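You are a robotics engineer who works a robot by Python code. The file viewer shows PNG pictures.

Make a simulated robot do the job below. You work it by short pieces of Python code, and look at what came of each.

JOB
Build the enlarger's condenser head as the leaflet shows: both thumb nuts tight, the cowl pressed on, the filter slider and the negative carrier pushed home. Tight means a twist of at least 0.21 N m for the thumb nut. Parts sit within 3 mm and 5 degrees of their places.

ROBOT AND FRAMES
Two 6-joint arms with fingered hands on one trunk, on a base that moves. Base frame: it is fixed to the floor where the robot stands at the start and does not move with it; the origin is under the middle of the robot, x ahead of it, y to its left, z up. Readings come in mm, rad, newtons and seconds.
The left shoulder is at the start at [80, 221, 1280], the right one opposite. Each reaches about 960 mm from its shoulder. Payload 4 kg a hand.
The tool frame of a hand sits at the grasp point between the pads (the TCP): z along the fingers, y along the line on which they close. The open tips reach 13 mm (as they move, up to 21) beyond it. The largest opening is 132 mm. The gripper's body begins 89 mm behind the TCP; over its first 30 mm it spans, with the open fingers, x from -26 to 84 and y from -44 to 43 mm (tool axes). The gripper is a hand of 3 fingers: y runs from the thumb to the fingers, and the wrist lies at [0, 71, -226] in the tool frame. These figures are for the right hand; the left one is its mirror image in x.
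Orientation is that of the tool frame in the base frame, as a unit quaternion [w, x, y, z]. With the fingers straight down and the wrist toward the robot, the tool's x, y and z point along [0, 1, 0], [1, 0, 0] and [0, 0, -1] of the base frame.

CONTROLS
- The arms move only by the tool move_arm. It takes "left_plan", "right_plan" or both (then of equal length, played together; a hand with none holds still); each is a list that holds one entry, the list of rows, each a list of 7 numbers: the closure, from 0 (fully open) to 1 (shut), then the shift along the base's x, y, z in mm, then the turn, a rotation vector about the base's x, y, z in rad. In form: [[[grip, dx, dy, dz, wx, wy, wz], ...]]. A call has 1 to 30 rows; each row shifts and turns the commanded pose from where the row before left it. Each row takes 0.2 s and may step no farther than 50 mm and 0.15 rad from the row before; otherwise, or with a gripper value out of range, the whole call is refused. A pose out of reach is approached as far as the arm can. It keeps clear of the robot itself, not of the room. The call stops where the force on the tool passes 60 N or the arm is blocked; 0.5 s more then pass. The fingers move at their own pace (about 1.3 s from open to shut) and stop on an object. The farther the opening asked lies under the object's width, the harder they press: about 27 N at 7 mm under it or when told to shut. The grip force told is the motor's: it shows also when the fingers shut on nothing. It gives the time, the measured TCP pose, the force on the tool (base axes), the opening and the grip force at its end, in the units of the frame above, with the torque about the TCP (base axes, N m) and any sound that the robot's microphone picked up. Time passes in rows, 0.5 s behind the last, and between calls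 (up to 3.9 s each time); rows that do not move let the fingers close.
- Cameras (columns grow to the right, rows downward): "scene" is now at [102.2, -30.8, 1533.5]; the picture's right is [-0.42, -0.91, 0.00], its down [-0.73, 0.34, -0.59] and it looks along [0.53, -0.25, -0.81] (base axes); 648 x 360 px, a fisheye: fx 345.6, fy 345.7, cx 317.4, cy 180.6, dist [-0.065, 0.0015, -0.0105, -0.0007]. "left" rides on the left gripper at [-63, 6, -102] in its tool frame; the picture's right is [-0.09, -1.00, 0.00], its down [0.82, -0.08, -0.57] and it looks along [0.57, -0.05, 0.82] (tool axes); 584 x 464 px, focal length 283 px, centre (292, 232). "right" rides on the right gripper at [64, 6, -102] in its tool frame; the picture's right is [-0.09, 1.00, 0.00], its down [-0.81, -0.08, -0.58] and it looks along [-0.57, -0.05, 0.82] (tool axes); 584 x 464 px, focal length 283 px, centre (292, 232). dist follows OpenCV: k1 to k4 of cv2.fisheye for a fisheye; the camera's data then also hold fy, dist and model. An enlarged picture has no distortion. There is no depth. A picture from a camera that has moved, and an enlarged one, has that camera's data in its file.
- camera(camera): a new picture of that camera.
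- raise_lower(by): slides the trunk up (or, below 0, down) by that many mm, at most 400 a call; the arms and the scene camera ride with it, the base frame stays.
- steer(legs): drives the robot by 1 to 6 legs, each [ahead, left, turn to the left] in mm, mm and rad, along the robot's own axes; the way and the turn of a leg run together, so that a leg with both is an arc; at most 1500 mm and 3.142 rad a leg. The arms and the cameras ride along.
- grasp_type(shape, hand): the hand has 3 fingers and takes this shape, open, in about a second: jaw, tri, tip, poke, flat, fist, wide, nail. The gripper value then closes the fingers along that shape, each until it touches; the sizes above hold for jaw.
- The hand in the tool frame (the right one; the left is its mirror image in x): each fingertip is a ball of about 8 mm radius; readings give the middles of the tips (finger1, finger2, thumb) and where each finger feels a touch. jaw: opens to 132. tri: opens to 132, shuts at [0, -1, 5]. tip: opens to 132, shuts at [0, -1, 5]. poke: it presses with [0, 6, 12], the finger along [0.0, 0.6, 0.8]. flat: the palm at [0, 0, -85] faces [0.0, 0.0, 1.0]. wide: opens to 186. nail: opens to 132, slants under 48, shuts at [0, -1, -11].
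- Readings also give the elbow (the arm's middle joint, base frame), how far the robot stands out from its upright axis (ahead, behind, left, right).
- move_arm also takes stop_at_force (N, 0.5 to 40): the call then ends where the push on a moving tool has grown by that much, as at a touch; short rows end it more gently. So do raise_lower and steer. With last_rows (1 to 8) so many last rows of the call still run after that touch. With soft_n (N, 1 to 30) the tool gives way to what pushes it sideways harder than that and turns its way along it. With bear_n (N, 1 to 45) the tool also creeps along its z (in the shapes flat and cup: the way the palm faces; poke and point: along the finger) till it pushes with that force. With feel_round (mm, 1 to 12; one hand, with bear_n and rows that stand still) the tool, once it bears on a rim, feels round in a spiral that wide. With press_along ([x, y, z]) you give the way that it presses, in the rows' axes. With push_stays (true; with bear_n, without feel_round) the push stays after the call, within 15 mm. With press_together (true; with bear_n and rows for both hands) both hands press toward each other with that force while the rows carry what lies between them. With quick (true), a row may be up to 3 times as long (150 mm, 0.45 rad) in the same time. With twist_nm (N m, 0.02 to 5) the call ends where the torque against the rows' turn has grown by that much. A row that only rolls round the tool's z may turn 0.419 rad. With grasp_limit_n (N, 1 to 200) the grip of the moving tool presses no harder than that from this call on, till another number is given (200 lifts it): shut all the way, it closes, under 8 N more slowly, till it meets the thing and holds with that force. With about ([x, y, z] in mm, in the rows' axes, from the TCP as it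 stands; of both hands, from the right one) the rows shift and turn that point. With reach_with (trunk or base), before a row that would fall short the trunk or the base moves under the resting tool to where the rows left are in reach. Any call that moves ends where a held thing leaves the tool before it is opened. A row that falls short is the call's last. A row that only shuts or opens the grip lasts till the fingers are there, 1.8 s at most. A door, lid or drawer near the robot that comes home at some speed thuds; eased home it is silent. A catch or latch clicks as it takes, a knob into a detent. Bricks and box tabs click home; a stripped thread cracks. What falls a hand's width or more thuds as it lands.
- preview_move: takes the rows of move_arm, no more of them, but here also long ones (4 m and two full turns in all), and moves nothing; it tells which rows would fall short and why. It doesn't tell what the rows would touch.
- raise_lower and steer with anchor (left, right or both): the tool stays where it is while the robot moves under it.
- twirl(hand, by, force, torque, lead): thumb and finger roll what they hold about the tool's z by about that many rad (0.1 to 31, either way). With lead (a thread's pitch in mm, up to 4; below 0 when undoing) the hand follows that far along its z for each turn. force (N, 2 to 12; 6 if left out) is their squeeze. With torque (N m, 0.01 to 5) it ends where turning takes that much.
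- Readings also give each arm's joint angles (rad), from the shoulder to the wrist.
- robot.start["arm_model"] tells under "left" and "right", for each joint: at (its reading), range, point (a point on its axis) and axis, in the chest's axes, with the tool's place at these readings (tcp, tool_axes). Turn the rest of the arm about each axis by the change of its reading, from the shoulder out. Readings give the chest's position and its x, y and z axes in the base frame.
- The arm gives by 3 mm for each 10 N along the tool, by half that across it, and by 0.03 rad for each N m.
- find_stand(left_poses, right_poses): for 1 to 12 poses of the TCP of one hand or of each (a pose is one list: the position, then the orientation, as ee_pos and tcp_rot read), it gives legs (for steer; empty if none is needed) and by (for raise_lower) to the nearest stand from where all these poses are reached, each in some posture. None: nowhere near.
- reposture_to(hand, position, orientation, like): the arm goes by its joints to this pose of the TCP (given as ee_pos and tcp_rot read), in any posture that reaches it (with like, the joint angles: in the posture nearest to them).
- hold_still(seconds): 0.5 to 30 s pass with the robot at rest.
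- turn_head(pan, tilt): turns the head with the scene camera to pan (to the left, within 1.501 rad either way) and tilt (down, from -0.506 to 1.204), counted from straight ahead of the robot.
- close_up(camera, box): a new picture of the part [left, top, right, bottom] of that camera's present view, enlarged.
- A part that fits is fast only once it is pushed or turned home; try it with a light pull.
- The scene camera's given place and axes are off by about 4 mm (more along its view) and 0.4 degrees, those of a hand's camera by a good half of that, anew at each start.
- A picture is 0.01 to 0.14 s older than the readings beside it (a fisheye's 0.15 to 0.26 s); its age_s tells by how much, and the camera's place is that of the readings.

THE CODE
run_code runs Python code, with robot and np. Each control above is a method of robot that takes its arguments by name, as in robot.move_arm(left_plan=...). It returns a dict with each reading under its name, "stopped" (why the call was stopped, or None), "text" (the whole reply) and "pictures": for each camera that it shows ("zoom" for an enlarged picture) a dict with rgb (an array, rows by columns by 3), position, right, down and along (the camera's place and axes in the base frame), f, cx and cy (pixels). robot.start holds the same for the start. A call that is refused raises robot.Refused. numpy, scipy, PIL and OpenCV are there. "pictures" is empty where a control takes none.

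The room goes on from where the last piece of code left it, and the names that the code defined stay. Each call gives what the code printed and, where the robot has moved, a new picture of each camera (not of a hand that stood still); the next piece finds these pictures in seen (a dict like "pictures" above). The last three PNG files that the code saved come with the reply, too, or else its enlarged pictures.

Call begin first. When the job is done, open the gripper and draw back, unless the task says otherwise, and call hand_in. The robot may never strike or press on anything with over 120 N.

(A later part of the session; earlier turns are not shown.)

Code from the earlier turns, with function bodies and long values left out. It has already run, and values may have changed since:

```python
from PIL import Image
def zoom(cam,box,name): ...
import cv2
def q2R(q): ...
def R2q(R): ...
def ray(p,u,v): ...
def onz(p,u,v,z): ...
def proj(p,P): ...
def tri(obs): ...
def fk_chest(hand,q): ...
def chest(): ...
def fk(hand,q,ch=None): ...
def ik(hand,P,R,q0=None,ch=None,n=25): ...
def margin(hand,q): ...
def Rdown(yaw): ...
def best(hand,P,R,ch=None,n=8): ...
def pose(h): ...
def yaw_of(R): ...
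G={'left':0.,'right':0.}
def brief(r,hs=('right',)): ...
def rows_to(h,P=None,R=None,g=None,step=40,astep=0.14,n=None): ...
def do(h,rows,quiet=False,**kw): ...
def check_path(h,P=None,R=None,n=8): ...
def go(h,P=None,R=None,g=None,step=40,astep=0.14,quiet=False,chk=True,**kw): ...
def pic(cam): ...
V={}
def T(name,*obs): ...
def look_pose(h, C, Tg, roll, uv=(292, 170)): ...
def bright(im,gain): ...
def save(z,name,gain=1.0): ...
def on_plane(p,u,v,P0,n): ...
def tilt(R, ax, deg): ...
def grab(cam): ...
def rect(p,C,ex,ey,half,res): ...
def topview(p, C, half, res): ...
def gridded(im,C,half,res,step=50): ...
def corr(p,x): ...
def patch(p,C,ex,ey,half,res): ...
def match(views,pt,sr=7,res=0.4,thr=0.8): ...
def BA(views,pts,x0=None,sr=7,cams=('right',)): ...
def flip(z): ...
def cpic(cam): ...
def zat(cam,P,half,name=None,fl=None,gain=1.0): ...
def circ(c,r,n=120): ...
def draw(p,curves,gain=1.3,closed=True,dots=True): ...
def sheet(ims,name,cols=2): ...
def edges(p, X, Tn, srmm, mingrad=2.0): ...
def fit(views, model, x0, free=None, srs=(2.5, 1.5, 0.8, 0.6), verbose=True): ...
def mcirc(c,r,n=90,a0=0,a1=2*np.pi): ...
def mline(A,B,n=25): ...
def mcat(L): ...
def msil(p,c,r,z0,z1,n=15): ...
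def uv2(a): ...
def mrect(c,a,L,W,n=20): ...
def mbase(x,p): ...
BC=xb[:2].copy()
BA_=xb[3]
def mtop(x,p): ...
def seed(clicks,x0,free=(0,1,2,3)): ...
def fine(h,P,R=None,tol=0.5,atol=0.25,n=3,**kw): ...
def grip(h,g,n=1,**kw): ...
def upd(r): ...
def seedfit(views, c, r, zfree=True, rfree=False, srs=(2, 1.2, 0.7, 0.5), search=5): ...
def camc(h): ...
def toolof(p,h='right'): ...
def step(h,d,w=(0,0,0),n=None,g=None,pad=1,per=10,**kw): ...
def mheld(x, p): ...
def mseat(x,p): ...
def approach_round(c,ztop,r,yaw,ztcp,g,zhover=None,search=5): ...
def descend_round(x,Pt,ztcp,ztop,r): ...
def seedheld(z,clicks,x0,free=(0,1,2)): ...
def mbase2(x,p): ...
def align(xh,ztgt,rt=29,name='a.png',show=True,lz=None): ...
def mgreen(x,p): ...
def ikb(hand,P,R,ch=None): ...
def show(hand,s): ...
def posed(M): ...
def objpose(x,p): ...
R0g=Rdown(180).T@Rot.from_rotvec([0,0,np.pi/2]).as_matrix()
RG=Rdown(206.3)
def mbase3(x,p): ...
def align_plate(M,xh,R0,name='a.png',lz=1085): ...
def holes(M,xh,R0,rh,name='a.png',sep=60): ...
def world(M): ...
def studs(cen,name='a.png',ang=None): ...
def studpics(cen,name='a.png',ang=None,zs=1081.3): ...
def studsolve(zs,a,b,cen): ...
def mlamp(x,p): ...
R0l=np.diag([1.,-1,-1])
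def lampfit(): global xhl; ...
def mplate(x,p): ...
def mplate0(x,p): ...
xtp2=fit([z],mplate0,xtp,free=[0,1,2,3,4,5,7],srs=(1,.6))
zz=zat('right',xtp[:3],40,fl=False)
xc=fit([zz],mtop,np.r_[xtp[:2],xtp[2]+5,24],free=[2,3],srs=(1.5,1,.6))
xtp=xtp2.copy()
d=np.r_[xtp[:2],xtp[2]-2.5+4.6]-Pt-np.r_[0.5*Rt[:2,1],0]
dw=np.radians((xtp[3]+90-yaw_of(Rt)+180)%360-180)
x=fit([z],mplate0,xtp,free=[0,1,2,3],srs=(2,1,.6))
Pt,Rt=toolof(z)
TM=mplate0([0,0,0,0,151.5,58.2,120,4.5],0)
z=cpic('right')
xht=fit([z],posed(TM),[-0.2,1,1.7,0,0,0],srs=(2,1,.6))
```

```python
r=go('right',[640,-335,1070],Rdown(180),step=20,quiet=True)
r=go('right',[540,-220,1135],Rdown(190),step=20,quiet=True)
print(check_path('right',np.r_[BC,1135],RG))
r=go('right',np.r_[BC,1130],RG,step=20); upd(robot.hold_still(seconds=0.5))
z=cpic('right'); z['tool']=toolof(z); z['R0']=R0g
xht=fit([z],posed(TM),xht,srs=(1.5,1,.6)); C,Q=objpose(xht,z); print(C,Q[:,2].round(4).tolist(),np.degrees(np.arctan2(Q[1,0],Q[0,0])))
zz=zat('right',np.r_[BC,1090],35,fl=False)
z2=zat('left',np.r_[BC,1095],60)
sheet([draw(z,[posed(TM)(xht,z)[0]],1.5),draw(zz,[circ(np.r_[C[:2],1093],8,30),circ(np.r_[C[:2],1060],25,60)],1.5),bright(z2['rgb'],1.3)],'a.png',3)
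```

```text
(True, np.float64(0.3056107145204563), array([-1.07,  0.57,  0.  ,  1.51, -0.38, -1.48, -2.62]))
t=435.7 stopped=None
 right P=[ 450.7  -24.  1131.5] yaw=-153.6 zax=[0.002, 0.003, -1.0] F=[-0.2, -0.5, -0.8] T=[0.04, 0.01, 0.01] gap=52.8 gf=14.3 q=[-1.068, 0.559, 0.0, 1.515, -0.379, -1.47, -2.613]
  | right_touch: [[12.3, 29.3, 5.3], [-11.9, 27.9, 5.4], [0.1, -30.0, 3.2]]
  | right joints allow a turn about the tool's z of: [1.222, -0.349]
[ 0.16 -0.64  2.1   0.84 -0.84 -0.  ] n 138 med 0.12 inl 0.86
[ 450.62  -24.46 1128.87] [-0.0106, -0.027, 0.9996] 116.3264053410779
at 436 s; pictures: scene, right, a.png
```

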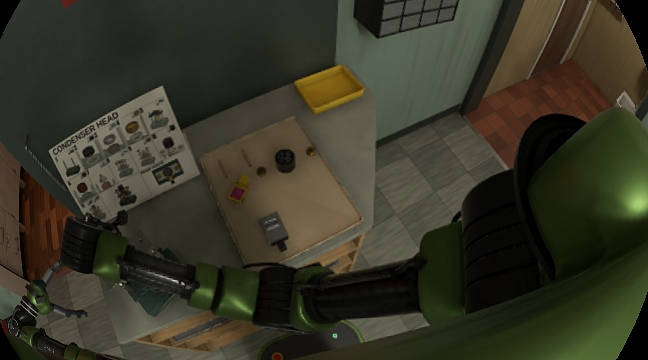

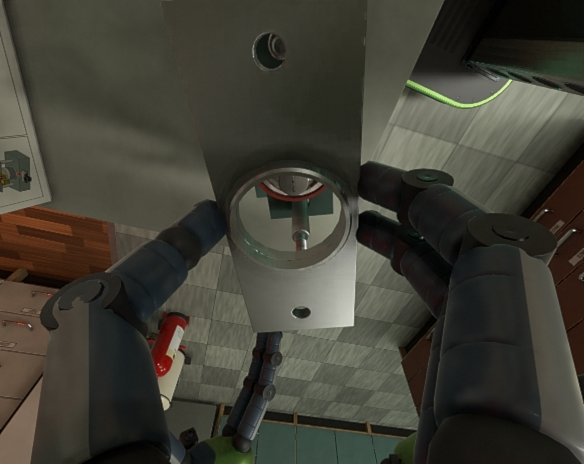

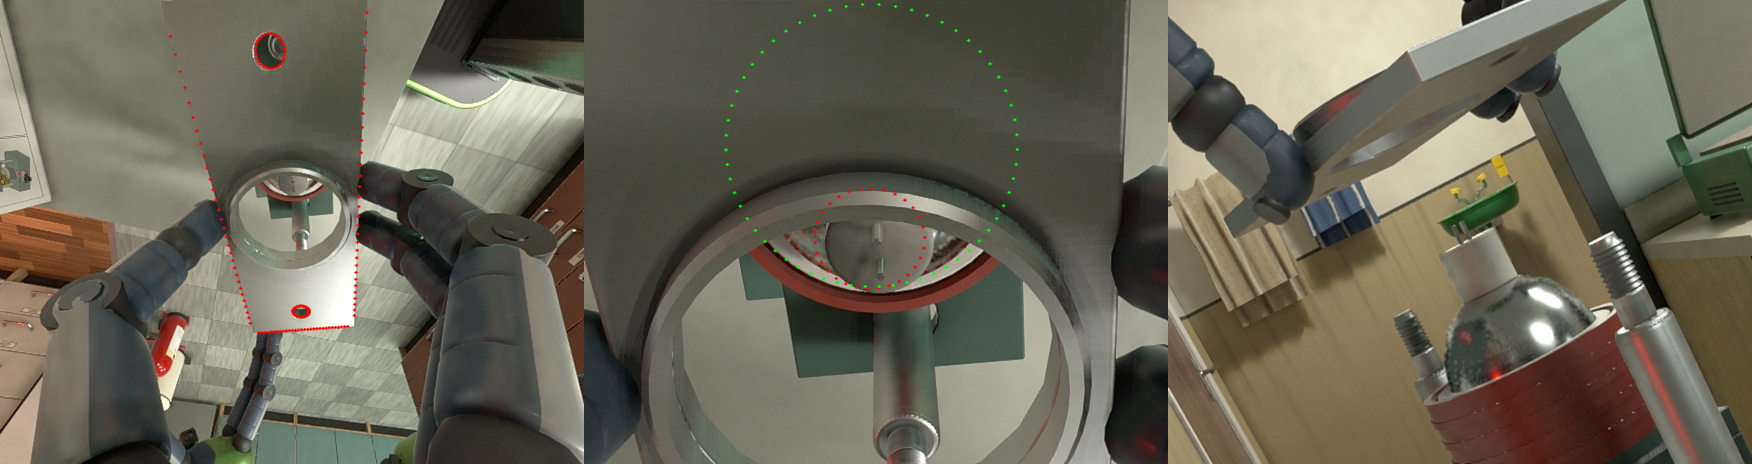

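```python
w=np.cross(Q[:,2],[0,0,1.])*0.85
r=step('right',[-1.3,0.3,-10],w,per=3,stop_at_force=2.5,quiet=True,pad=0)
r=step('right',[0,0,-26],per=3,stop_at_force=2.5)
def platefit():
    global xht
    upd(robot.hold_still(seconds=0.5))
    z=cpic('right'); z['tool']=toolof(z); z['R0']=R0g
    xht=fit([z],posed(TM),xht,srs=(1.2,.8,.6)); C,Q=objpose(xht,z); print('plate',C,Q[:,2].round(4).tolist(),np.degrees(np.arctan2(Q[1,0],Q[0,0])))
    Hn=C-60*Q[:,0]; zn=zat('right',Hn,12,fl=False); zc=zat('right',C,30,fl=False)
    z2=zat('left',np.r_[BC,1082],50)
    sheet([draw(zn,[circ(Hn,4.5,40),circ(np.r_[Hn[:2],1081],2.9,30)],1.8),draw(zc,[circ(np.r_[C[:2],1093],8,30)],1.6),bright(z2['rgb'],1.3)],'a.png',3)
    return C,Q,Hn,zn,zc,z2
C,Q,Hn,zn,zc,z2=platefit()
```

```text
t=440.0 stopped=None
 right P=[ 449.   -22.8 1095. ] yaw=-153.6 zax=[-0.012, -0.019, -1.0] F=[0.4, 0.2, -1.3] T=[-0.01, -0.02, 0.06] gap=52.8 gf=14.1 q=[-1.072, 0.546, 0.0, 1.431, -0.384, -1.408, -2.583]
  | right_touch: [[11.4, 28.2, 4.5], [-11.6, 28.8, 4.8], [0.4, -30.3, 4.0]]
  | right joints allow a turn about the tool's z of: [1.222, -0.349]
[ 0.16 -0.84  2.58  0.47 -1.19 -0.14] n 138 med 0.16 inl 0.76
plate [ 449.06  -21.64 1090.47] [0.0116, -0.0022, 0.9999] 116.4479532540192
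at 440 s; pictures: scene, right, a.png
```

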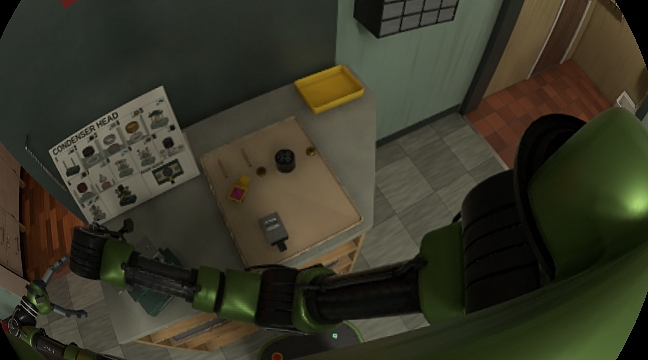

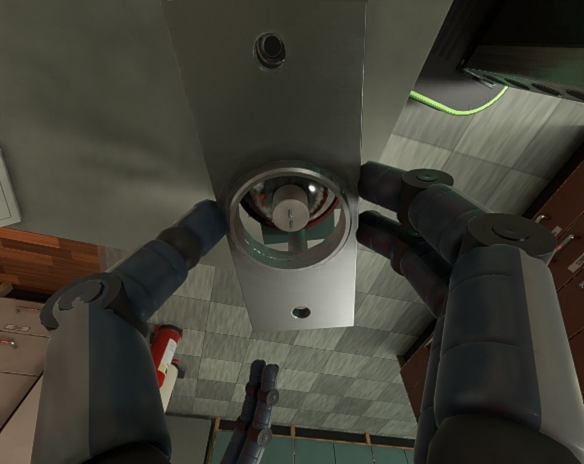

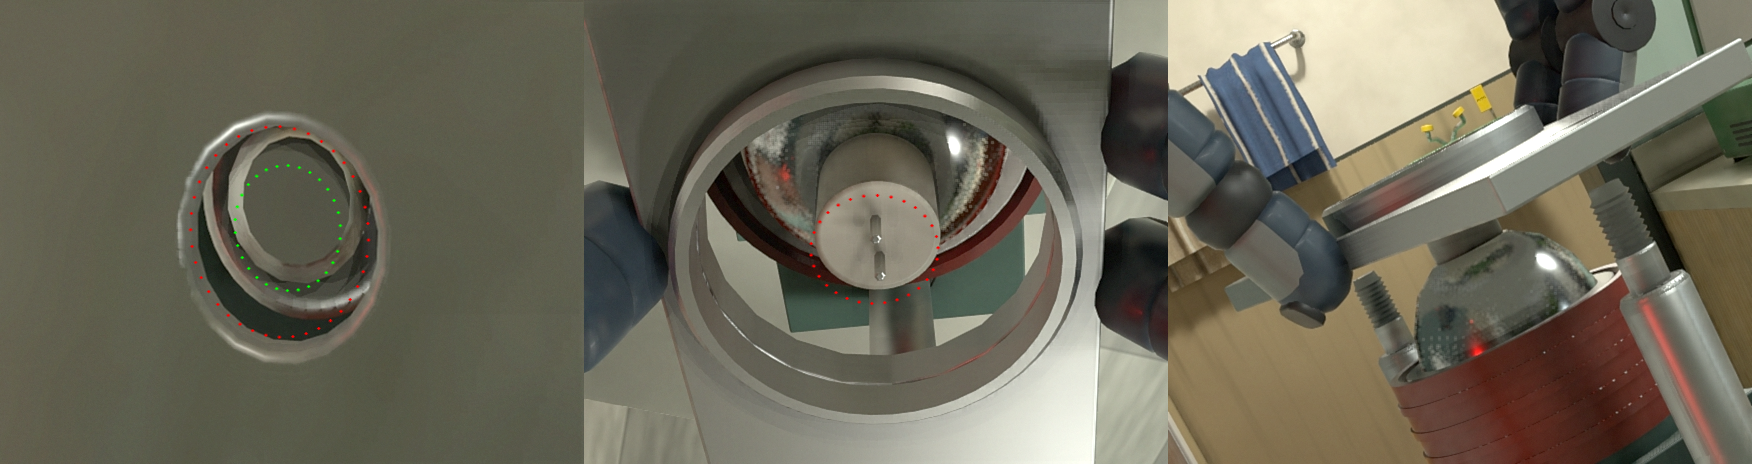

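```python
e=onz(zn,296,202,1081)-onz(zn,283,238,C[2]); e2=onz(zc,294,235,1093)-C; print(e,e2)
r=step('right',[e[0],e[1],-2],[0,-0.006,0],per=2,stop_at_force=2.5,quiet=True)
C,Q,Hn,zn,zc,z2=platefit()
```

```text
[ 0.19 -1.39 -9.47] [ 0.45 -2.39  2.53]
[ 0.07 -0.65  2.17  0.79 -0.83  0.04] n 140 med 0.15 inl 0.7
plate [ 449.4  -24.7 1090.3] [0.0031, 0.0018, 1.0] 116.20863803329146
at 442 s; pictures: scene, a.png
```

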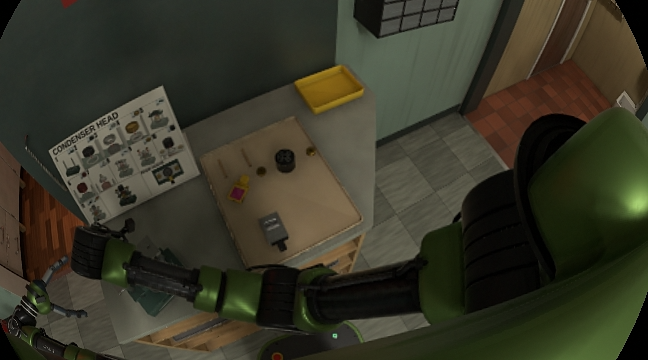

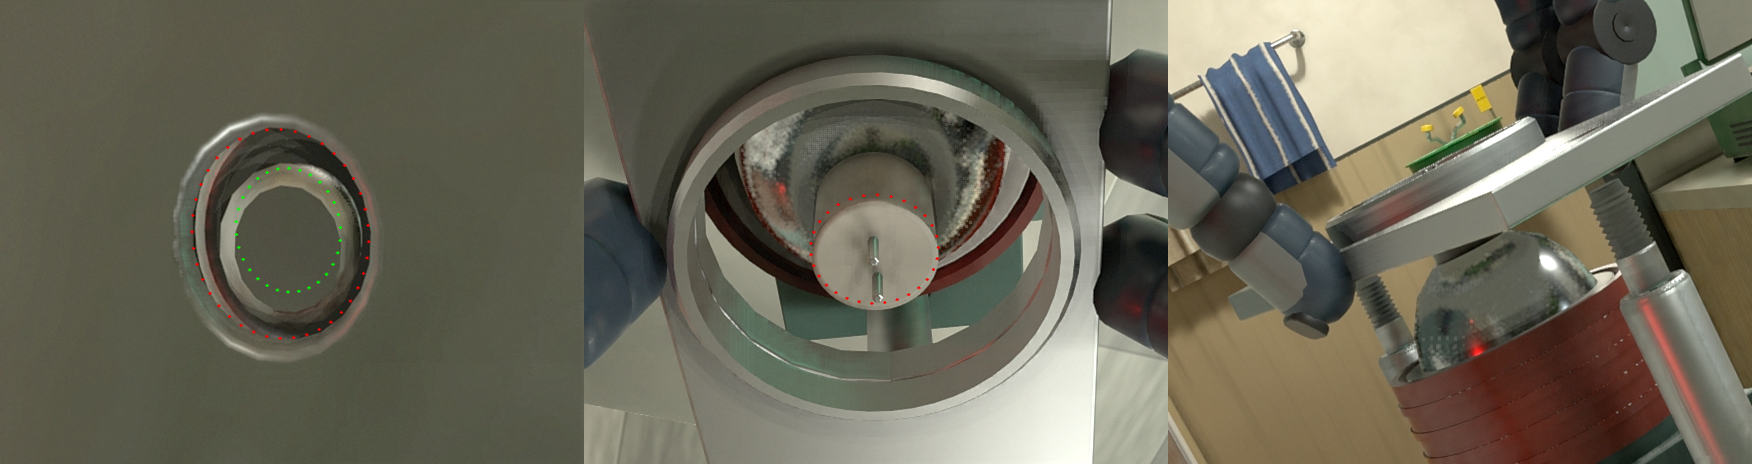

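```python
r=step('right',[-0.2,0.3,-14],per=1.0,stop_at_force=3)
C,Q,Hn,zn,zc,z2=platefit()
```

```text
t=445.3 stopped=None
 right P=[ 450.4  -24.3 1078.4] yaw=-153.6 zax=[-0.012, -0.019, -1.0] F=[-0.1, 0.6, -1.6] T=[0.0, 0.02, -0.01] gap=52.9 gf=13.9 q=[-1.07, 0.529, 0.0, 1.412, -0.386, -1.375, -2.573]
  | right_touch: [[11.8, 27.8, 5.1], [-12.1, 27.8, 5.6], [-0.4, -30.1, 4.0]]
  | right joints allow a turn about the tool's z of: [1.396, -0.349]
[-0.02 -0.93  2.14  0.33 -0.35 -0.03] n 140 med 0.16 inl 0.68
plate [ 449.76  -24.55 1075.44] [0.0059, 0.0125, 0.9999] 116.2899933726545
at 446 s; pictures: scene, right, a.png
```

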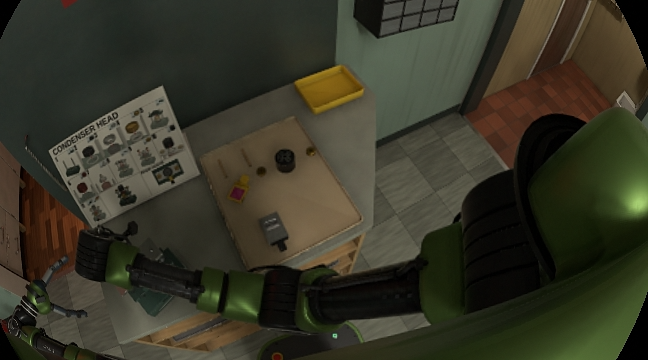

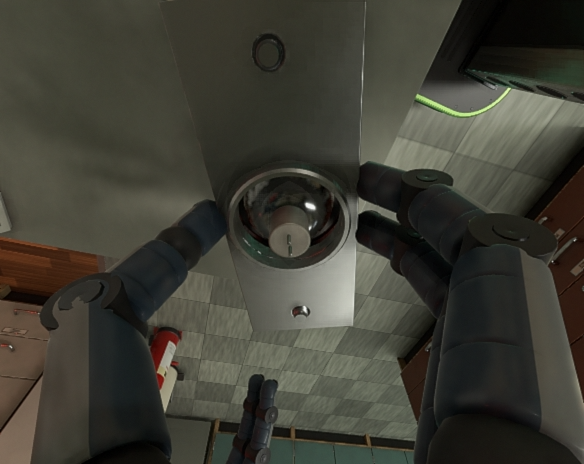

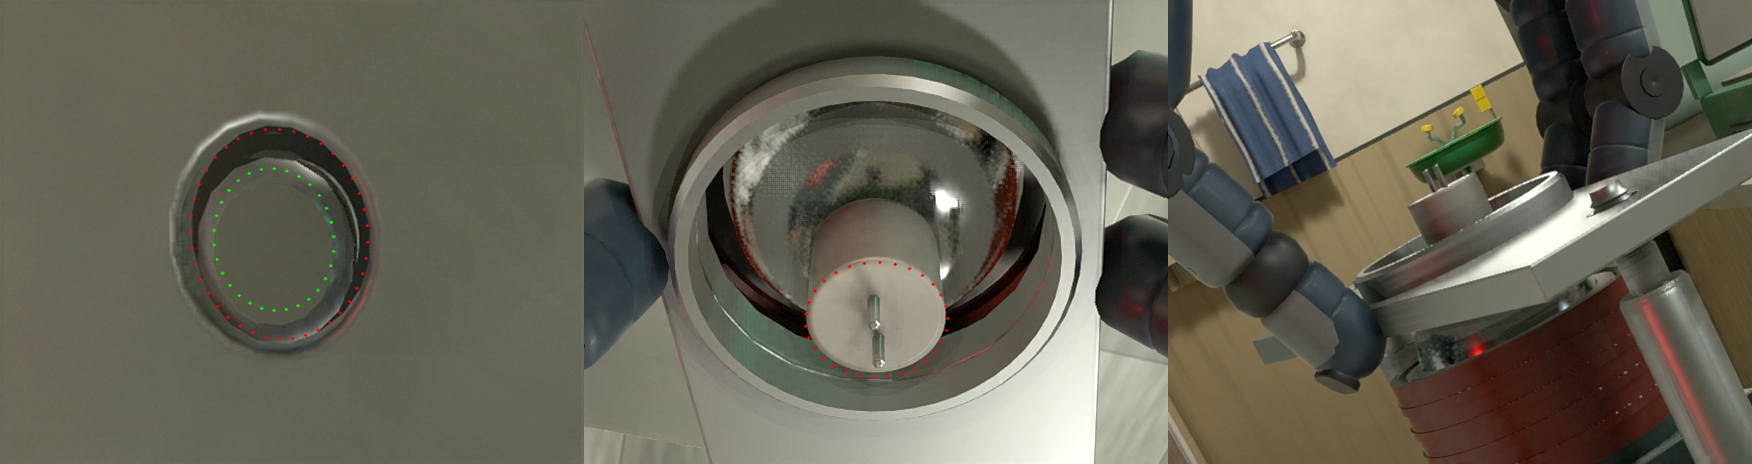

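```python
r=step('right',[0,0,-13],per=1.0,stop_at_force=3.5)
r=do('right',[[0.8,0,0,0,0,0,0]]*6,bear_n=4,soft_n=1.5)
C,Q,Hn,zn,zc,z2=platefit()
```

```text
t=449.1 stopped=stopped in row 14 (right hand): the force on the tool changed by as much as was asked; the commanded pose now lies on the row's line, as far along as the tool got
 right P=[ 449.5  -23.5 1068.4] yaw=-153.6 zax=[-0.005, -0.02, -1.0] F=[-0.1, -0.3, 0.2] T=[0.06, -0.01, 0.04] gap=52.9 gf=14.3 q=[-1.073, 0.522, 0.0, 1.393, -0.394, -1.346, -2.559]
  | right_touch: [[11.7, 27.6, 4.2], [-12.2, 28.6, 5.1], [0.8, -29.8, 4.3]]
  | right joints allow a turn about the tool's z of: [1.396, -0.349]
  | stopped in row 14 (right hand): the force on the tool changed by as much as was asked; the commanded pose now lies on the row's line, as far along as the tool got
t=450.5 stopped=None
 right P=[ 449.7  -23.4 1068.1] yaw=-153.6 zax=[-0.005, -0.02, -1.0] F=[0.4, 0.7, 1.4] T=[-0.01, 0.01, 0.02] gap=52.9 gf=13.5 q=[-1.073, 0.52, 0.0, 1.393, -0.394, -1.344, -2.559]
  | right_touch: [[11.7, 28.4, 5.3], [-12.5, 28.8, 4.8], [0.5, -29.1, 4.4]]
  | right joints allow a turn about the tool's z of: [1.396, -0.349]
[-0.   -0.85  1.78  0.56 -1.55 -0.37] n 139 med 0.17 inl 0.71
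plate [ 449.7   -22.91 1066.72] [0.0078, -0.012, 0.9999] 116.6471017716229
at 451 s; pictures: scene, right, a.png
```

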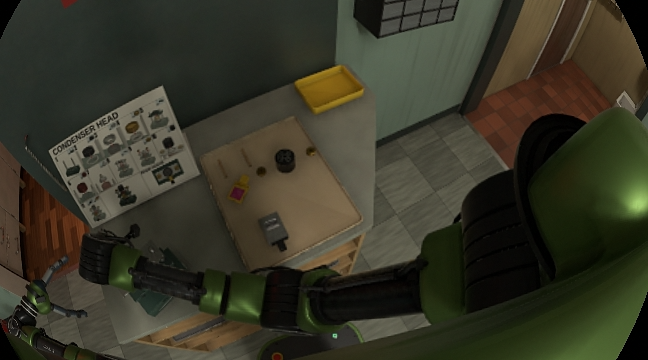

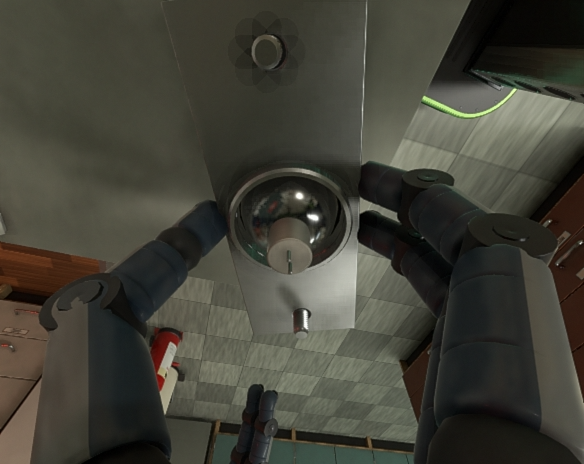

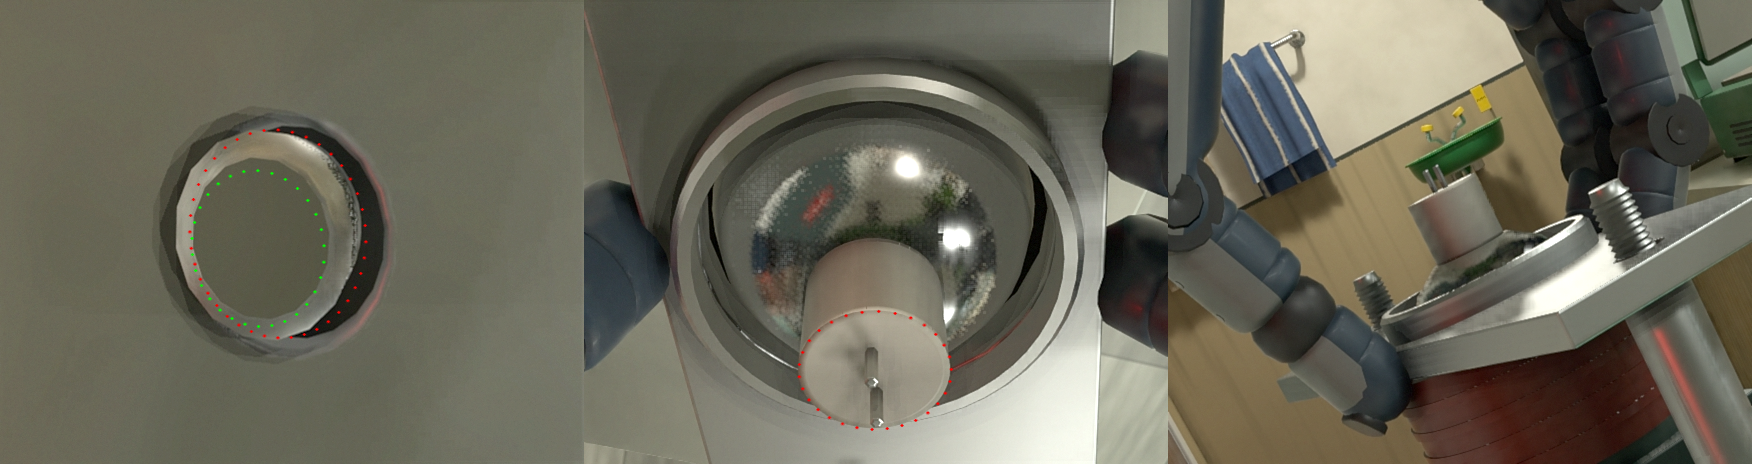

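```python
r=grip('right',0.42,2)
r=step('right',[0,0,70],per=8,stop_at_force=3,quiet=True); upd(robot.hold_still(seconds=0.5))
def upright(z,P,half,W=584,H=464):
    o=np.array(z['position'],float); d=np.array(P,float)-o; L=np.linalg.norm(d); d/=L
    r=np.cross(d,[0,0,1.]); r/=np.linalg.norm(r); dn=np.cross(d,r); f=H/2/half*L
    q=dict(position=o,right=r,down=dn,along=d,f=f,cx=W/2,cy=H/2,cam='virt')
    U,Vv=np.meshgrid(np.arange(W)+.5,np.arange(H)+.5)
    X=o+100*(d+((U-W/2)/f)[...,None]*r+((Vv-H/2)/f)[...,None]*dn)
    uv=proj(z,X.reshape(-1,3)).reshape(H,W,2).astype(np.float32)-0.5
    q['rgb']=cv2.remap(z['rgb'],uv[...,0],uv[...,1],cv2.INTER_CUBIC); return q
def side(P,half,cam='left'): return upright(zat(cam,P,half*1.25),P,half)
z=zat('right',np.r_[BC,1067],80,fl=False)
x7=fit([z],world(TM),np.r_[BC,1066.5,BA_,0,0],srs=(1.5,1,.6))
z2=side(np.r_[BC,1060],45); z3=side(np.r_[BC,1010],105)
sheet([draw(z,[world(TM)(x7,0)[0]],1.5),bright(z2['rgb'],1.3),bright(z3['rgb'],1.3)],'a.png',3)
```

```text
grip 0.42 gap 74.3 gf 0.1 tips [[12.0, 46.1, 4.5], [-11.7, 44.9, 5.2], [-0.1, -47.0, 3.7]] F [-0.4, 0.0, 0.1] P [448.7, -24.8, 1068.8] [] None
[ 448.73  -24.55 1067.11  116.34    0.09   -0.75] n 136 med 0.11 inl 0.74
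at 457 s; pictures: scene, right, a.png
```

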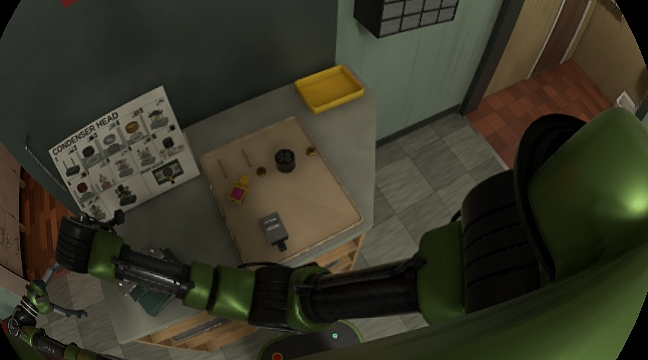

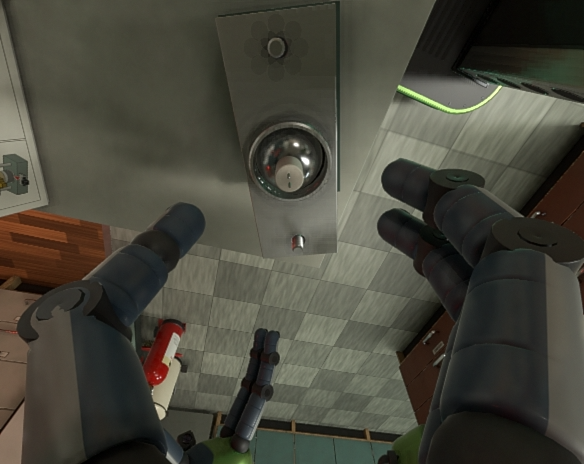

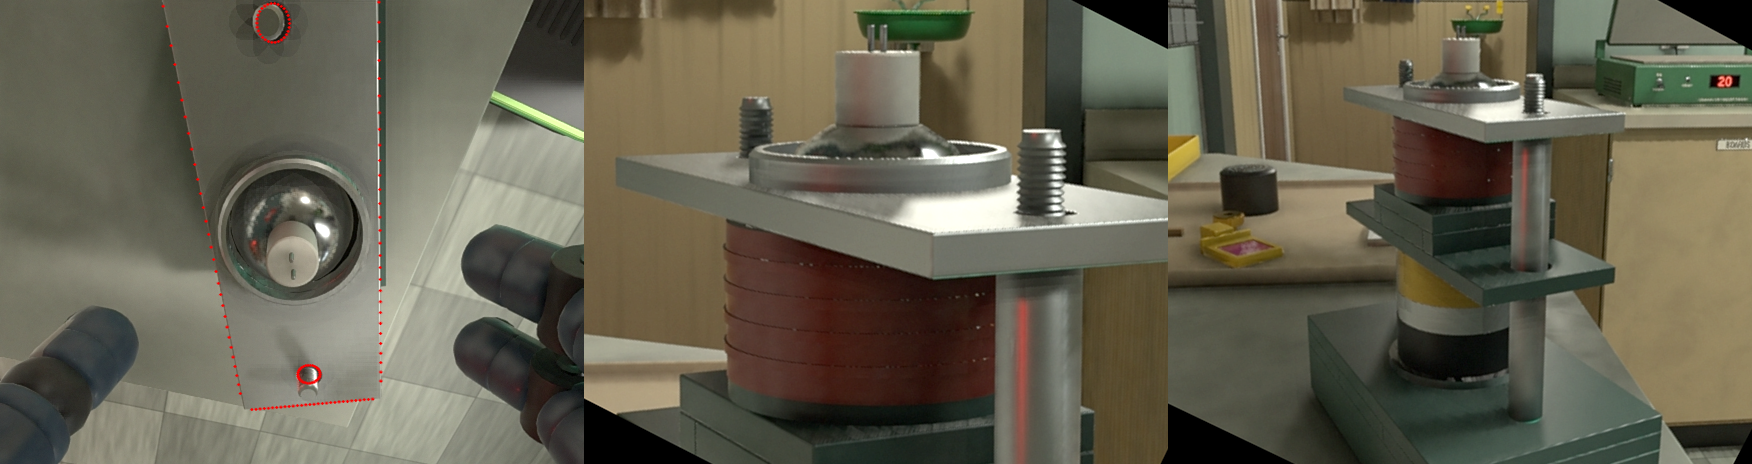

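```python
r=go('right',[540,-220,1135],Rdown(185),step=25,quiet=True)
r=upd(robot.grasp_type(shape='tip',hand='right')); G['right']=0
r=go('right',[640,-440,1020],Rdown(160),step=25,quiet=True,g=0.3); upd(robot.hold_still(seconds=0.5))
V['M1']=zat('right',[668,-398,915],24,fl=True); V['W1']=zat('right',[666,-474,935],45,fl=True)
r=go('right',[668,-398,985],Rdown(170),step=25,quiet=True); upd(robot.hold_still(seconds=0.5))
V['M2']=zat('right',[668,-398,915],24,fl=True)
r=go('right',[677,-558,1000],Rdown(155),step=20); upd(robot.hold_still(seconds=0.5))
V['M3']=zat('right',[677,-558,915],36,fl=True); V['W2']=zat('right',[666,-474,935],45,fl=True)
r=go('right',[630,-590,990],Rdown(145),step=20); upd(robot.hold_still(seconds=0.5))
V['M4']=zat('right',[677,-558,915],36,fl=True)
sheet([bright(V[k]['rgb'],1.4) for k in('M1','M2','W1','M3','M4','W2')],'a.png',3)
```

```text
t=467.3 stopped=None
 right P=[ 676.3 -559.   999.6] yaw=155.0 zax=[-0.004, -0.005, -1.0] F=[0.0, -0.1, -0.4] T=[0.0, -0.02, 0.01] gap=93.3 gf=0.1 q=[-0.024, 0.305, 0.0, 1.52, -0.316, -1.201, -2.66]
  | right joints allow a turn about the tool's z of: [1.571, -0.175]
t=469.0 stopped=None
 right P=[ 630.3 -589.8  988.3] yaw=145.4 zax=[0.004, 0.002, -1.0] F=[0.0, 0.8, -0.6] T=[0.0, 0.04, 0.02] gap=93.3 gf=0.0 q=[0.023, 0.19, 0.0, 1.649, -0.379, -1.248, -2.545]
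  | right joints allow a turn about the tool's z of: [1.396, -0.349]
at 469 s; pictures: scene, right, a.png
```

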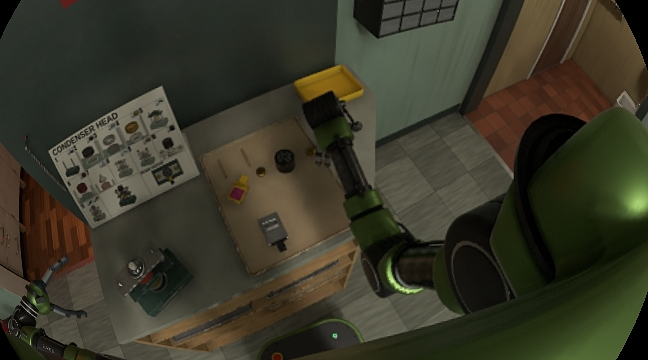

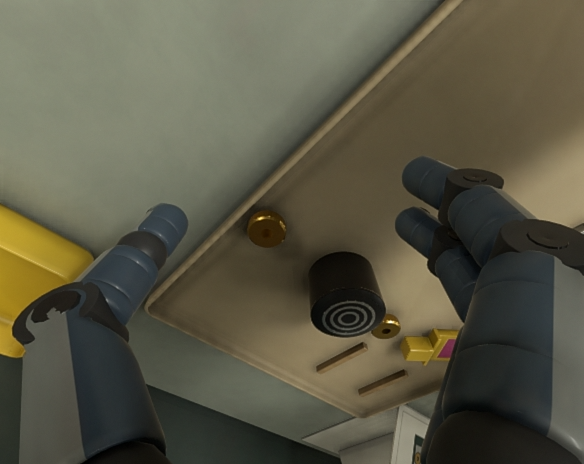

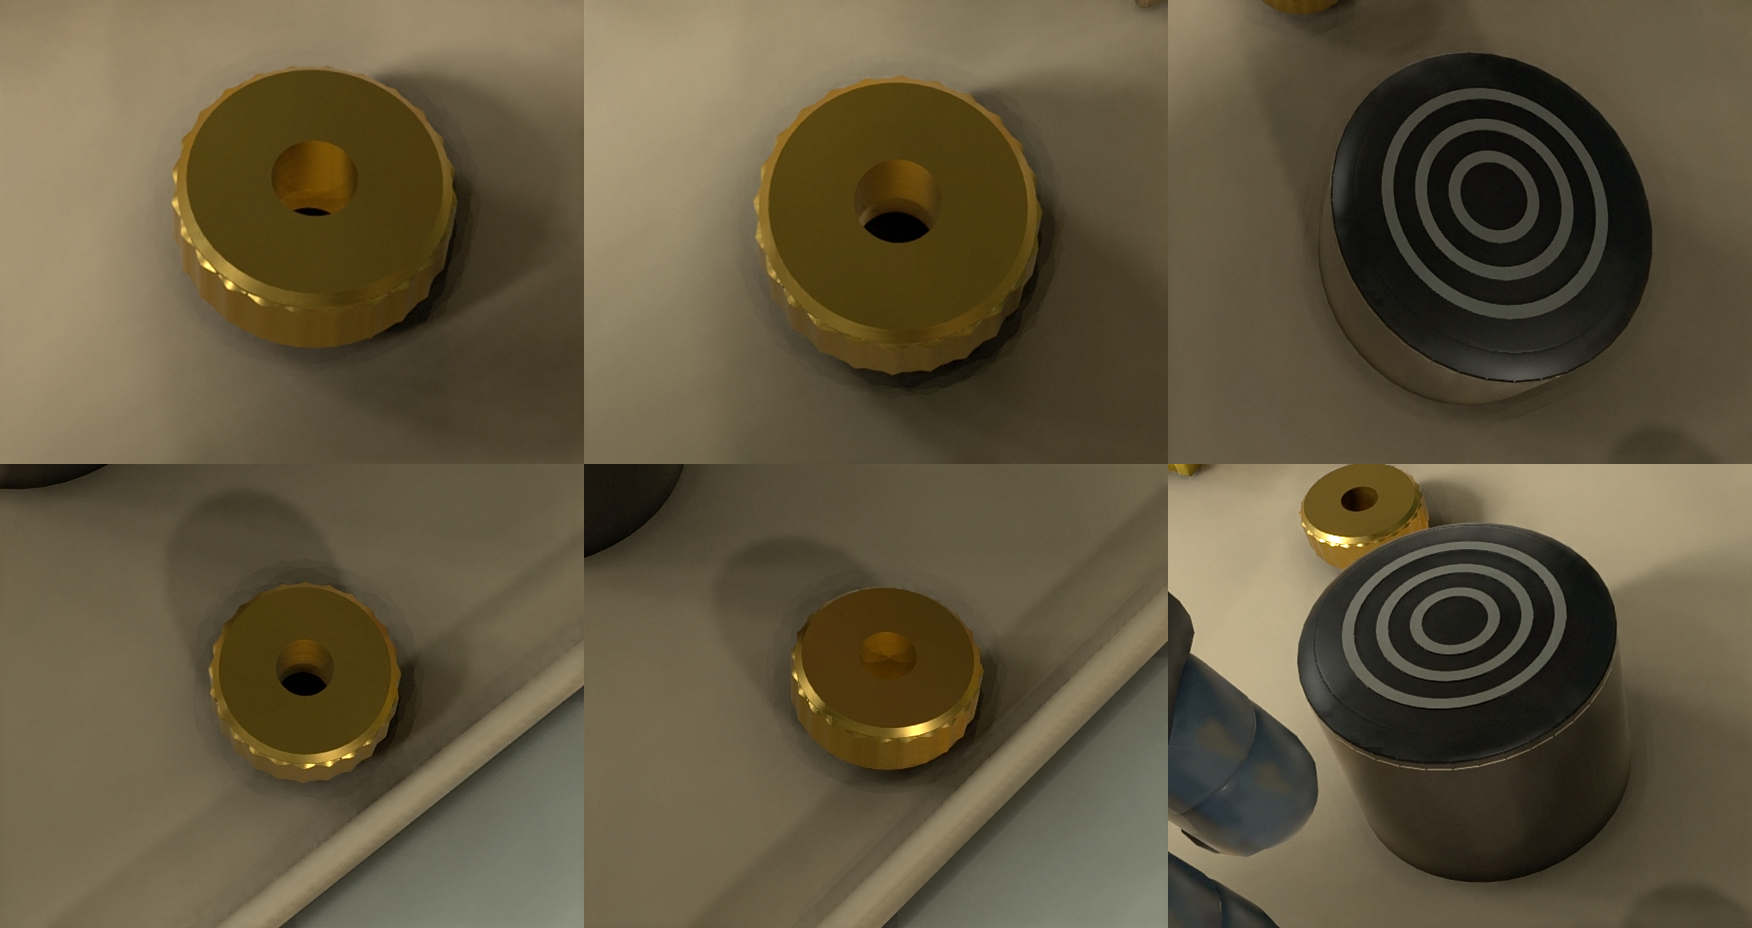

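```python
n1=T('nut1',('M1',315,178),('M2',314,200)); n2=T('nut2',('M3',305,203),('M4',303,192)); cw=T('cowl',('W1',325,196),('W2',288,157))
for k,c_,u,v in[('M1',n1,187,178),('M1',n1,442,178),('M1',n1,272,178),('M1',n1,172,195),('M2',n1,185,200),('M2',n1,271,200),('M2',n1,170,208)]:
    print(k,np.linalg.norm(onz(V[k],u,v,c_[2])[:2]-c_[:2]))
for zz in (906,908,910,912): print(zz,proj(V['M1'],circ([n1[0],n1[1],zz],14))[:,1].max(), proj(V['W2'],circ([cw[0],cw[1],zz],29))[:,1].max())
for k,u,v in [('M3',583,180),('M3',222,463),('M3',583,220),('M3',280,463),('M4',583,135),('M4',235,463),('M4',583,182),('M4',290,463)]: print(k,onz(V[k],u,v,915))
x=seed({'W1':[(164,185),(484,228),(300,53),(348,380)],'W2':[(130,195),(449,162),(300,60),(270,303)]},np.r_[cw[:2],cw[2]-3,29])
```

```text
nut1 [ 669.66 -399.59  924.29] [0.03 0.03]
nut2 [ 679.7  -557.44  919.9 ] [0.11 0.11]
cowl [ 669.44 -473.92  951.76] [0.23 0.23]
M1 12.746111361096197
M1 12.696281922620551
M1 4.268682323415011
M1 14.358831259470877
M2 12.648162364521054
M2 4.2282236242951345
M2 14.110315376745797
906 385.3459700136645 420.0760400536648
908 377.01549034617517 415.301220095127
910 368.5662553879295 410.45361581782026
912 359.9958018552608 405.5315502233972
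M3 [ 720.43 -575.05  915.  ]
M3 [ 651.34 -581.77  915.  ]
M3 [ 716.34 -580.15  915.  ]
M3 [ 658.27 -585.88  915.  ]
M4 [ 724.67 -576.1   915.  ]
M4 [ 643.92 -582.56  915.  ]
M4 [ 717.39 -582.23  915.  ]
M4 [ 649.68 -587.43  915.  ]
seed [ 669.5  -473.9   948.07   28.96] 0.3313996890909756
at 469 s; pictures: none, as the robot has not moved
```

```python
NM=mcat([mcirc([0,0,0],12.7,70),mcirc([0,0,0],4.25,40)])
def mnut(x,p): return NM[0]+x[:3],NM[1]
def nut_hover(c,yaw,zh=948):
    R=Rdown(yaw)
    go('right',np.r_[c[:2],zh+30]-1.5*R[:,1],R,step=20,g=0.7,quiet=True)
    go('right',np.r_[c[:2],zh]-1.5*R[:,1],R,step=10,quiet=True,stop_at_force=4); upd(robot.hold_still(seconds=0.5))
    z=zat('right',np.r_[c[:2],920],24,fl=False)
    x=seedfit([z],np.r_[c[:2],922],4.25,zfree=False,search=3)[:3]
    x=fit([z],mnut,x,srs=(.6,.4)); Pt,Rt=toolof(z); print('in tool',Rt.T@(x-Pt))
    return z,x,Pt,Rt
r=go('right',[650,-500,1020],Rdown(155),step=20,quiet=True)
r=go('right',[669,-399,1000],Rdown(168),step=20,quiet=True)
z,x,Pt,Rt=nut_hover(n1,168)
Image.fromarray(draw(z,[mnut(x,0)[0]])).save('a.png')
```

```text
[ 670.53 -398.97  922.      4.25] n 84 med 0.08 inl 0.99
[ 670.27 -399.86  923.71] n 97 med 0.02 inl 1.0
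in tool [-0.08  0.21 24.17]
at 476 s; pictures: scene, right, a.png
```

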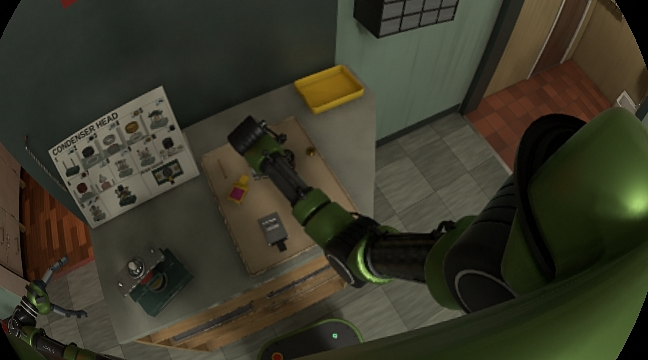

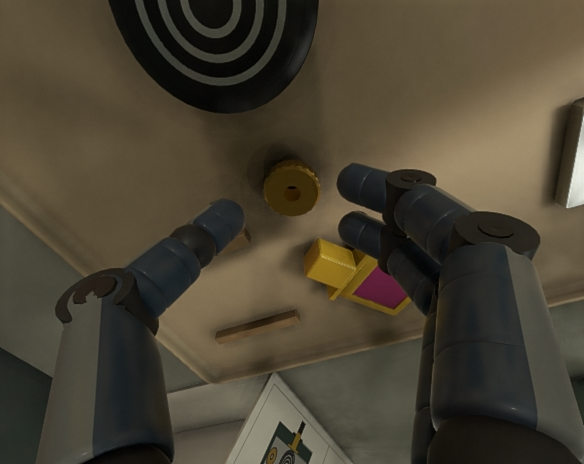

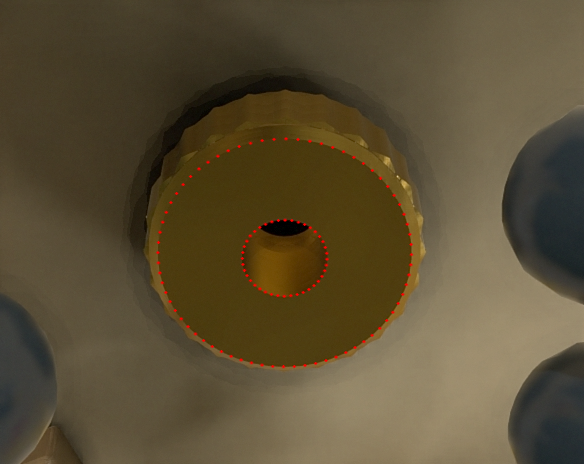

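```python
d=np.r_[x[:2],922.0]-np.r_[1.5*Rt[:2,1],0]-Pt
r=step('right',[d[0],d[1],-10],per=4,stop_at_force=3,quiet=True,pad=0)
r=step('right',[0,0,d[2]+10],per=3,stop_at_force=3)
z=zat('right',np.r_[x[:2],920],24,fl=False); x=fit([z],mnut,x,srs=(1.5,1,.6,.4)); Pt,Rt=toolof(z); e=Rt.T@(x-Pt); print('in tool',e)
assert abs(e[0])<2 and abs(e[1]-1.5)<2
r=grip('right',1.0,2,grasp_limit_n=9)
r=step('right',[0,0,50],per=8)
z=zat('right',pose('right')[0],24,fl=False); z['tool']=toolof(z); z['R0']=R0l
xhn=fit([z],posed(NM),np.r_[e,0,0,0],free=[0,1,2],srs=(1.5,1,.6,.4))
xhn2=fit([z],posed(NM),xhn,free=[0,1,2,3,4],srs=(.6,.4))
Image.fromarray(draw(z,[posed(NM)(xhn2,z)[0]])).save('a.png')
```

```text
t=478.7 stopped=None
 right P=[ 672.9 -401.2  921.8] yaw=168.1 zax=[-0.003, -0.003, -1.0] F=[-0.2, -0.2, 0.8] T=[-0.01, -0.02, -0.03] gap=39.8 gf=0.0 q=[-0.311, 0.347, 0.0, 1.234, -0.391, -0.991, -2.508]
  | right joints allow a turn about the tool's z of: [1.745, -0.349]
[ 670.38 -399.24  924.16] n 97 med 0.02 inl 1.0
in tool [ 0.08  1.35 -1.41]
 grip 1.0 gap 21.6 gf 6.2 tips [[11.4, 15.4, 4.8], [-12.3, 17.7, 4.7], [0.1, -20.0, 4.1]] F [0.0, -0.1, 0.3] P [672.8, -401.3, 921.6] ['right_touch: [[6.5, 12.0, 4.4], [-8.5, 12.5, 5.3], [-0.8, -12.4, 4.0]]'] None
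t=482.5 stopped=None
 right P=[ 672.5 -400.2  972.1] yaw=168.1 zax=[-0.001, 0.004, -1.0] F=[-0.3, -1.1, -0.1] T=[0.02, -0.04, 0.0] gap=19.7 gf=7.9 q=[-0.307, 0.34, 0.0, 1.391, -0.354, -1.124, -2.571]
  | right_touch: [[7.3, 12.4, 5.0], [-8.3, 14.2, 4.5], [-1.1, -11.6, 3.3]]
  | right joints allow a turn about the tool's z of: [5.585, -0.349]
[-0.31  1.14 -1.36  0.    0.    0.  ] n 98 med 0.05 inl 0.98
[ 0.2   1.17 -2.19  0.07  1.51  0.  ] n 97 med 0.02 inl 0.99
at 482 s; pictures: scene, right, a.png
```

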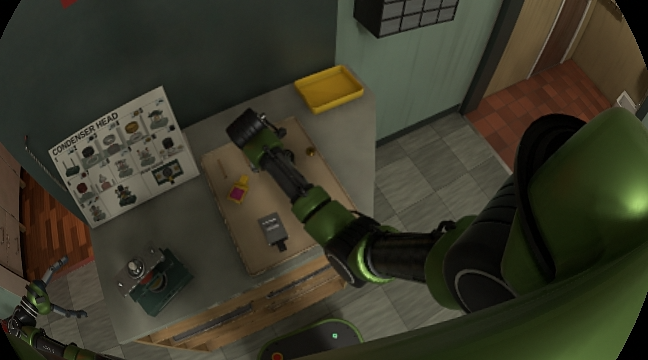

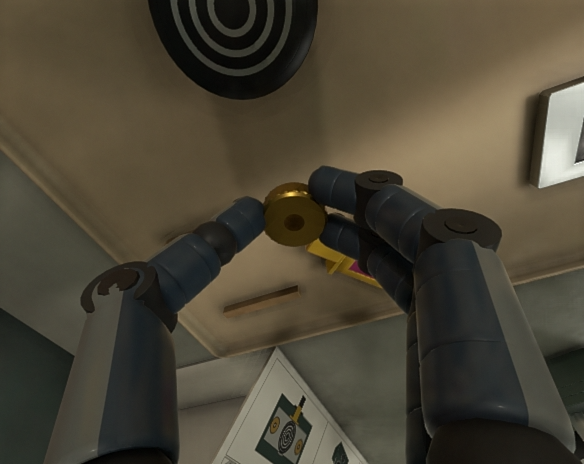

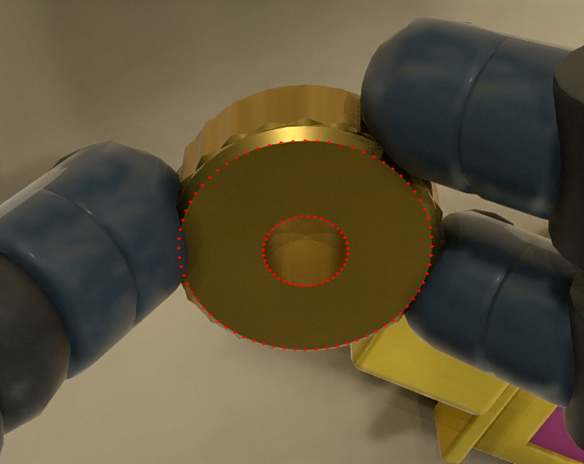

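```python
PLs=BC+60*uv2(BA_)[:2]; PRs=BC-60*uv2(BA_)[:2]
RN=Rdown(205)
r=go('right',[600,-330,1080],Rdown(175),step=25,quiet=True)
r=go('right',[520,-180,1145],Rdown(190),step=25,quiet=True)
r=go('right',np.r_[PLs,1140]-1.2*RN[:,1],RN,step=25,quiet=True)
r=go('right',np.r_[PLs,1122]-1.2*RN[:,1],RN,step=6,stop_at_force=3)
def nutview(PS,zc=1100,half=32):
    global xhn
    upd(robot.hold_still(seconds=0.5))
    z=zat('right',np.r_[PS,zc+5],30,fl=False); z['tool']=toolof(z); z['R0']=R0l
    xhn=fit([z],posed(NM),xhn,free=[0,1,2],srs=(1.2,.6,.4)); C,Q=objpose(xhn,z); print('nut top',C)
    z2=side(np.r_[PS,zc],half)
    sheet([draw(z,[posed(NM)(xhn,z)[0],circ(np.r_[C[:2],1081],2.9,24)],1.6),draw(z2,[circ(C,12.7,60),circ(np.r_[C[:2],1081],2.9,24)])],'a.png')
    return z,z2,C
z,z2,C=nutview(PLs)
```

```text
t=490.3 stopped=None
 right P=[ 423.9   29.5 1121.3] yaw=-154.9 zax=[-0.003, -0.001, -1.0] F=[0.3, -0.6, 0.4] T=[-0.02, 0.0, -0.02] gap=20.3 gf=6.2 q=[-1.155, 0.654, 0.0, 1.321, -0.44, -1.424, -2.484]
  | right_touch: [[7.0, 11.6, 4.6], [-8.2, 13.5, 4.9], [-1.1, -13.3, 3.7]]
  | right joints allow a turn about the tool's z of: [1.396, -0.524]
[ 0.57  0.53 -2.74  0.    0.    0.  ] n 101 med 0.05 inl 0.99
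nut top [ 422.83   29.81 1124.47]
at 491 s; pictures: scene, right, a.png
```

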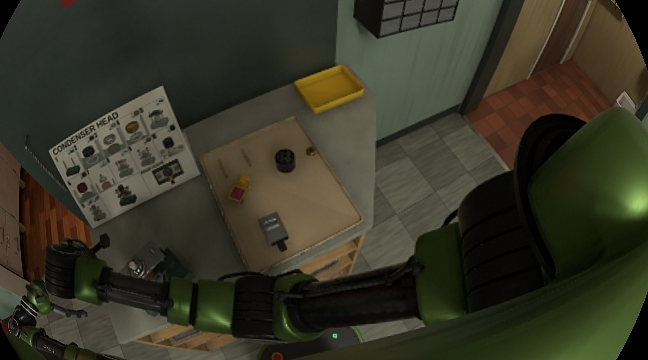

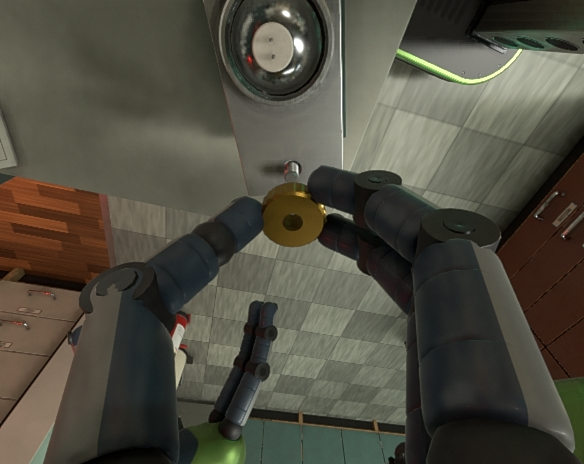

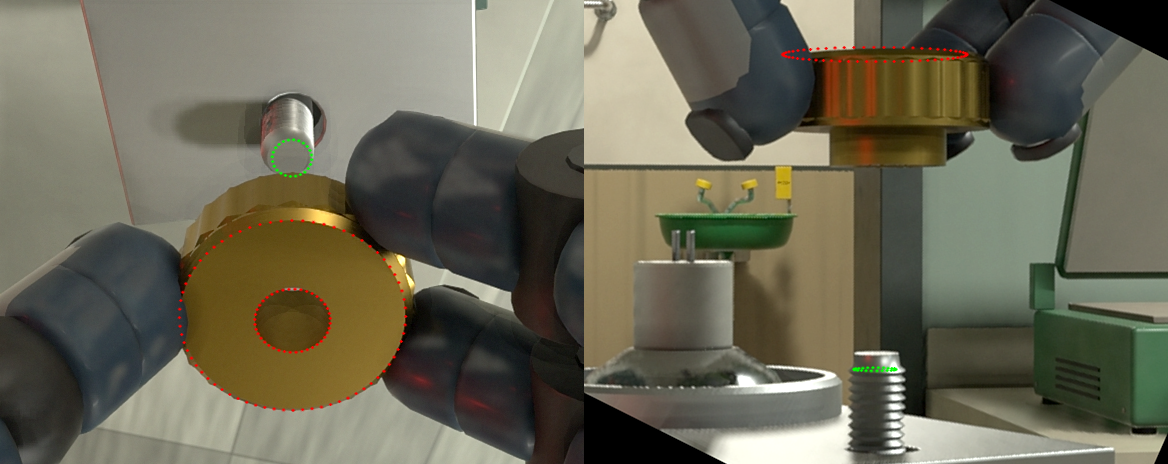

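```python
r=step('right',[1.0,-1.5,-22],per=4,stop_at_force=2.5)
z,z2,C=nutview(PLs,1087,20)
```

```text
t=492.4 stopped=None
 right P=[ 424.4   30.  1098.8] yaw=-154.8 zax=[-0.002, 0.001, -1.0] F=[0.1, 0.6, -0.7] T=[-0.01, 0.03, 0.02] gap=20.3 gf=6.4 q=[-1.152, 0.637, 0.0, 1.286, -0.442, -1.375, -2.463]
  | right_touch: [[7.7, 10.4, 5.3], [-8.7, 12.5, 5.2], [-1.0, -13.3, 4.2]]
  | right joints allow a turn about the tool's z of: [1.571, -0.524]
[ 0.61  0.53 -2.77  0.    0.    0.  ] n 101 med 0.06 inl 0.97
nut top [ 425.5    28.43 1102.81]
at 493 s; pictures: scene, right, a.png
```

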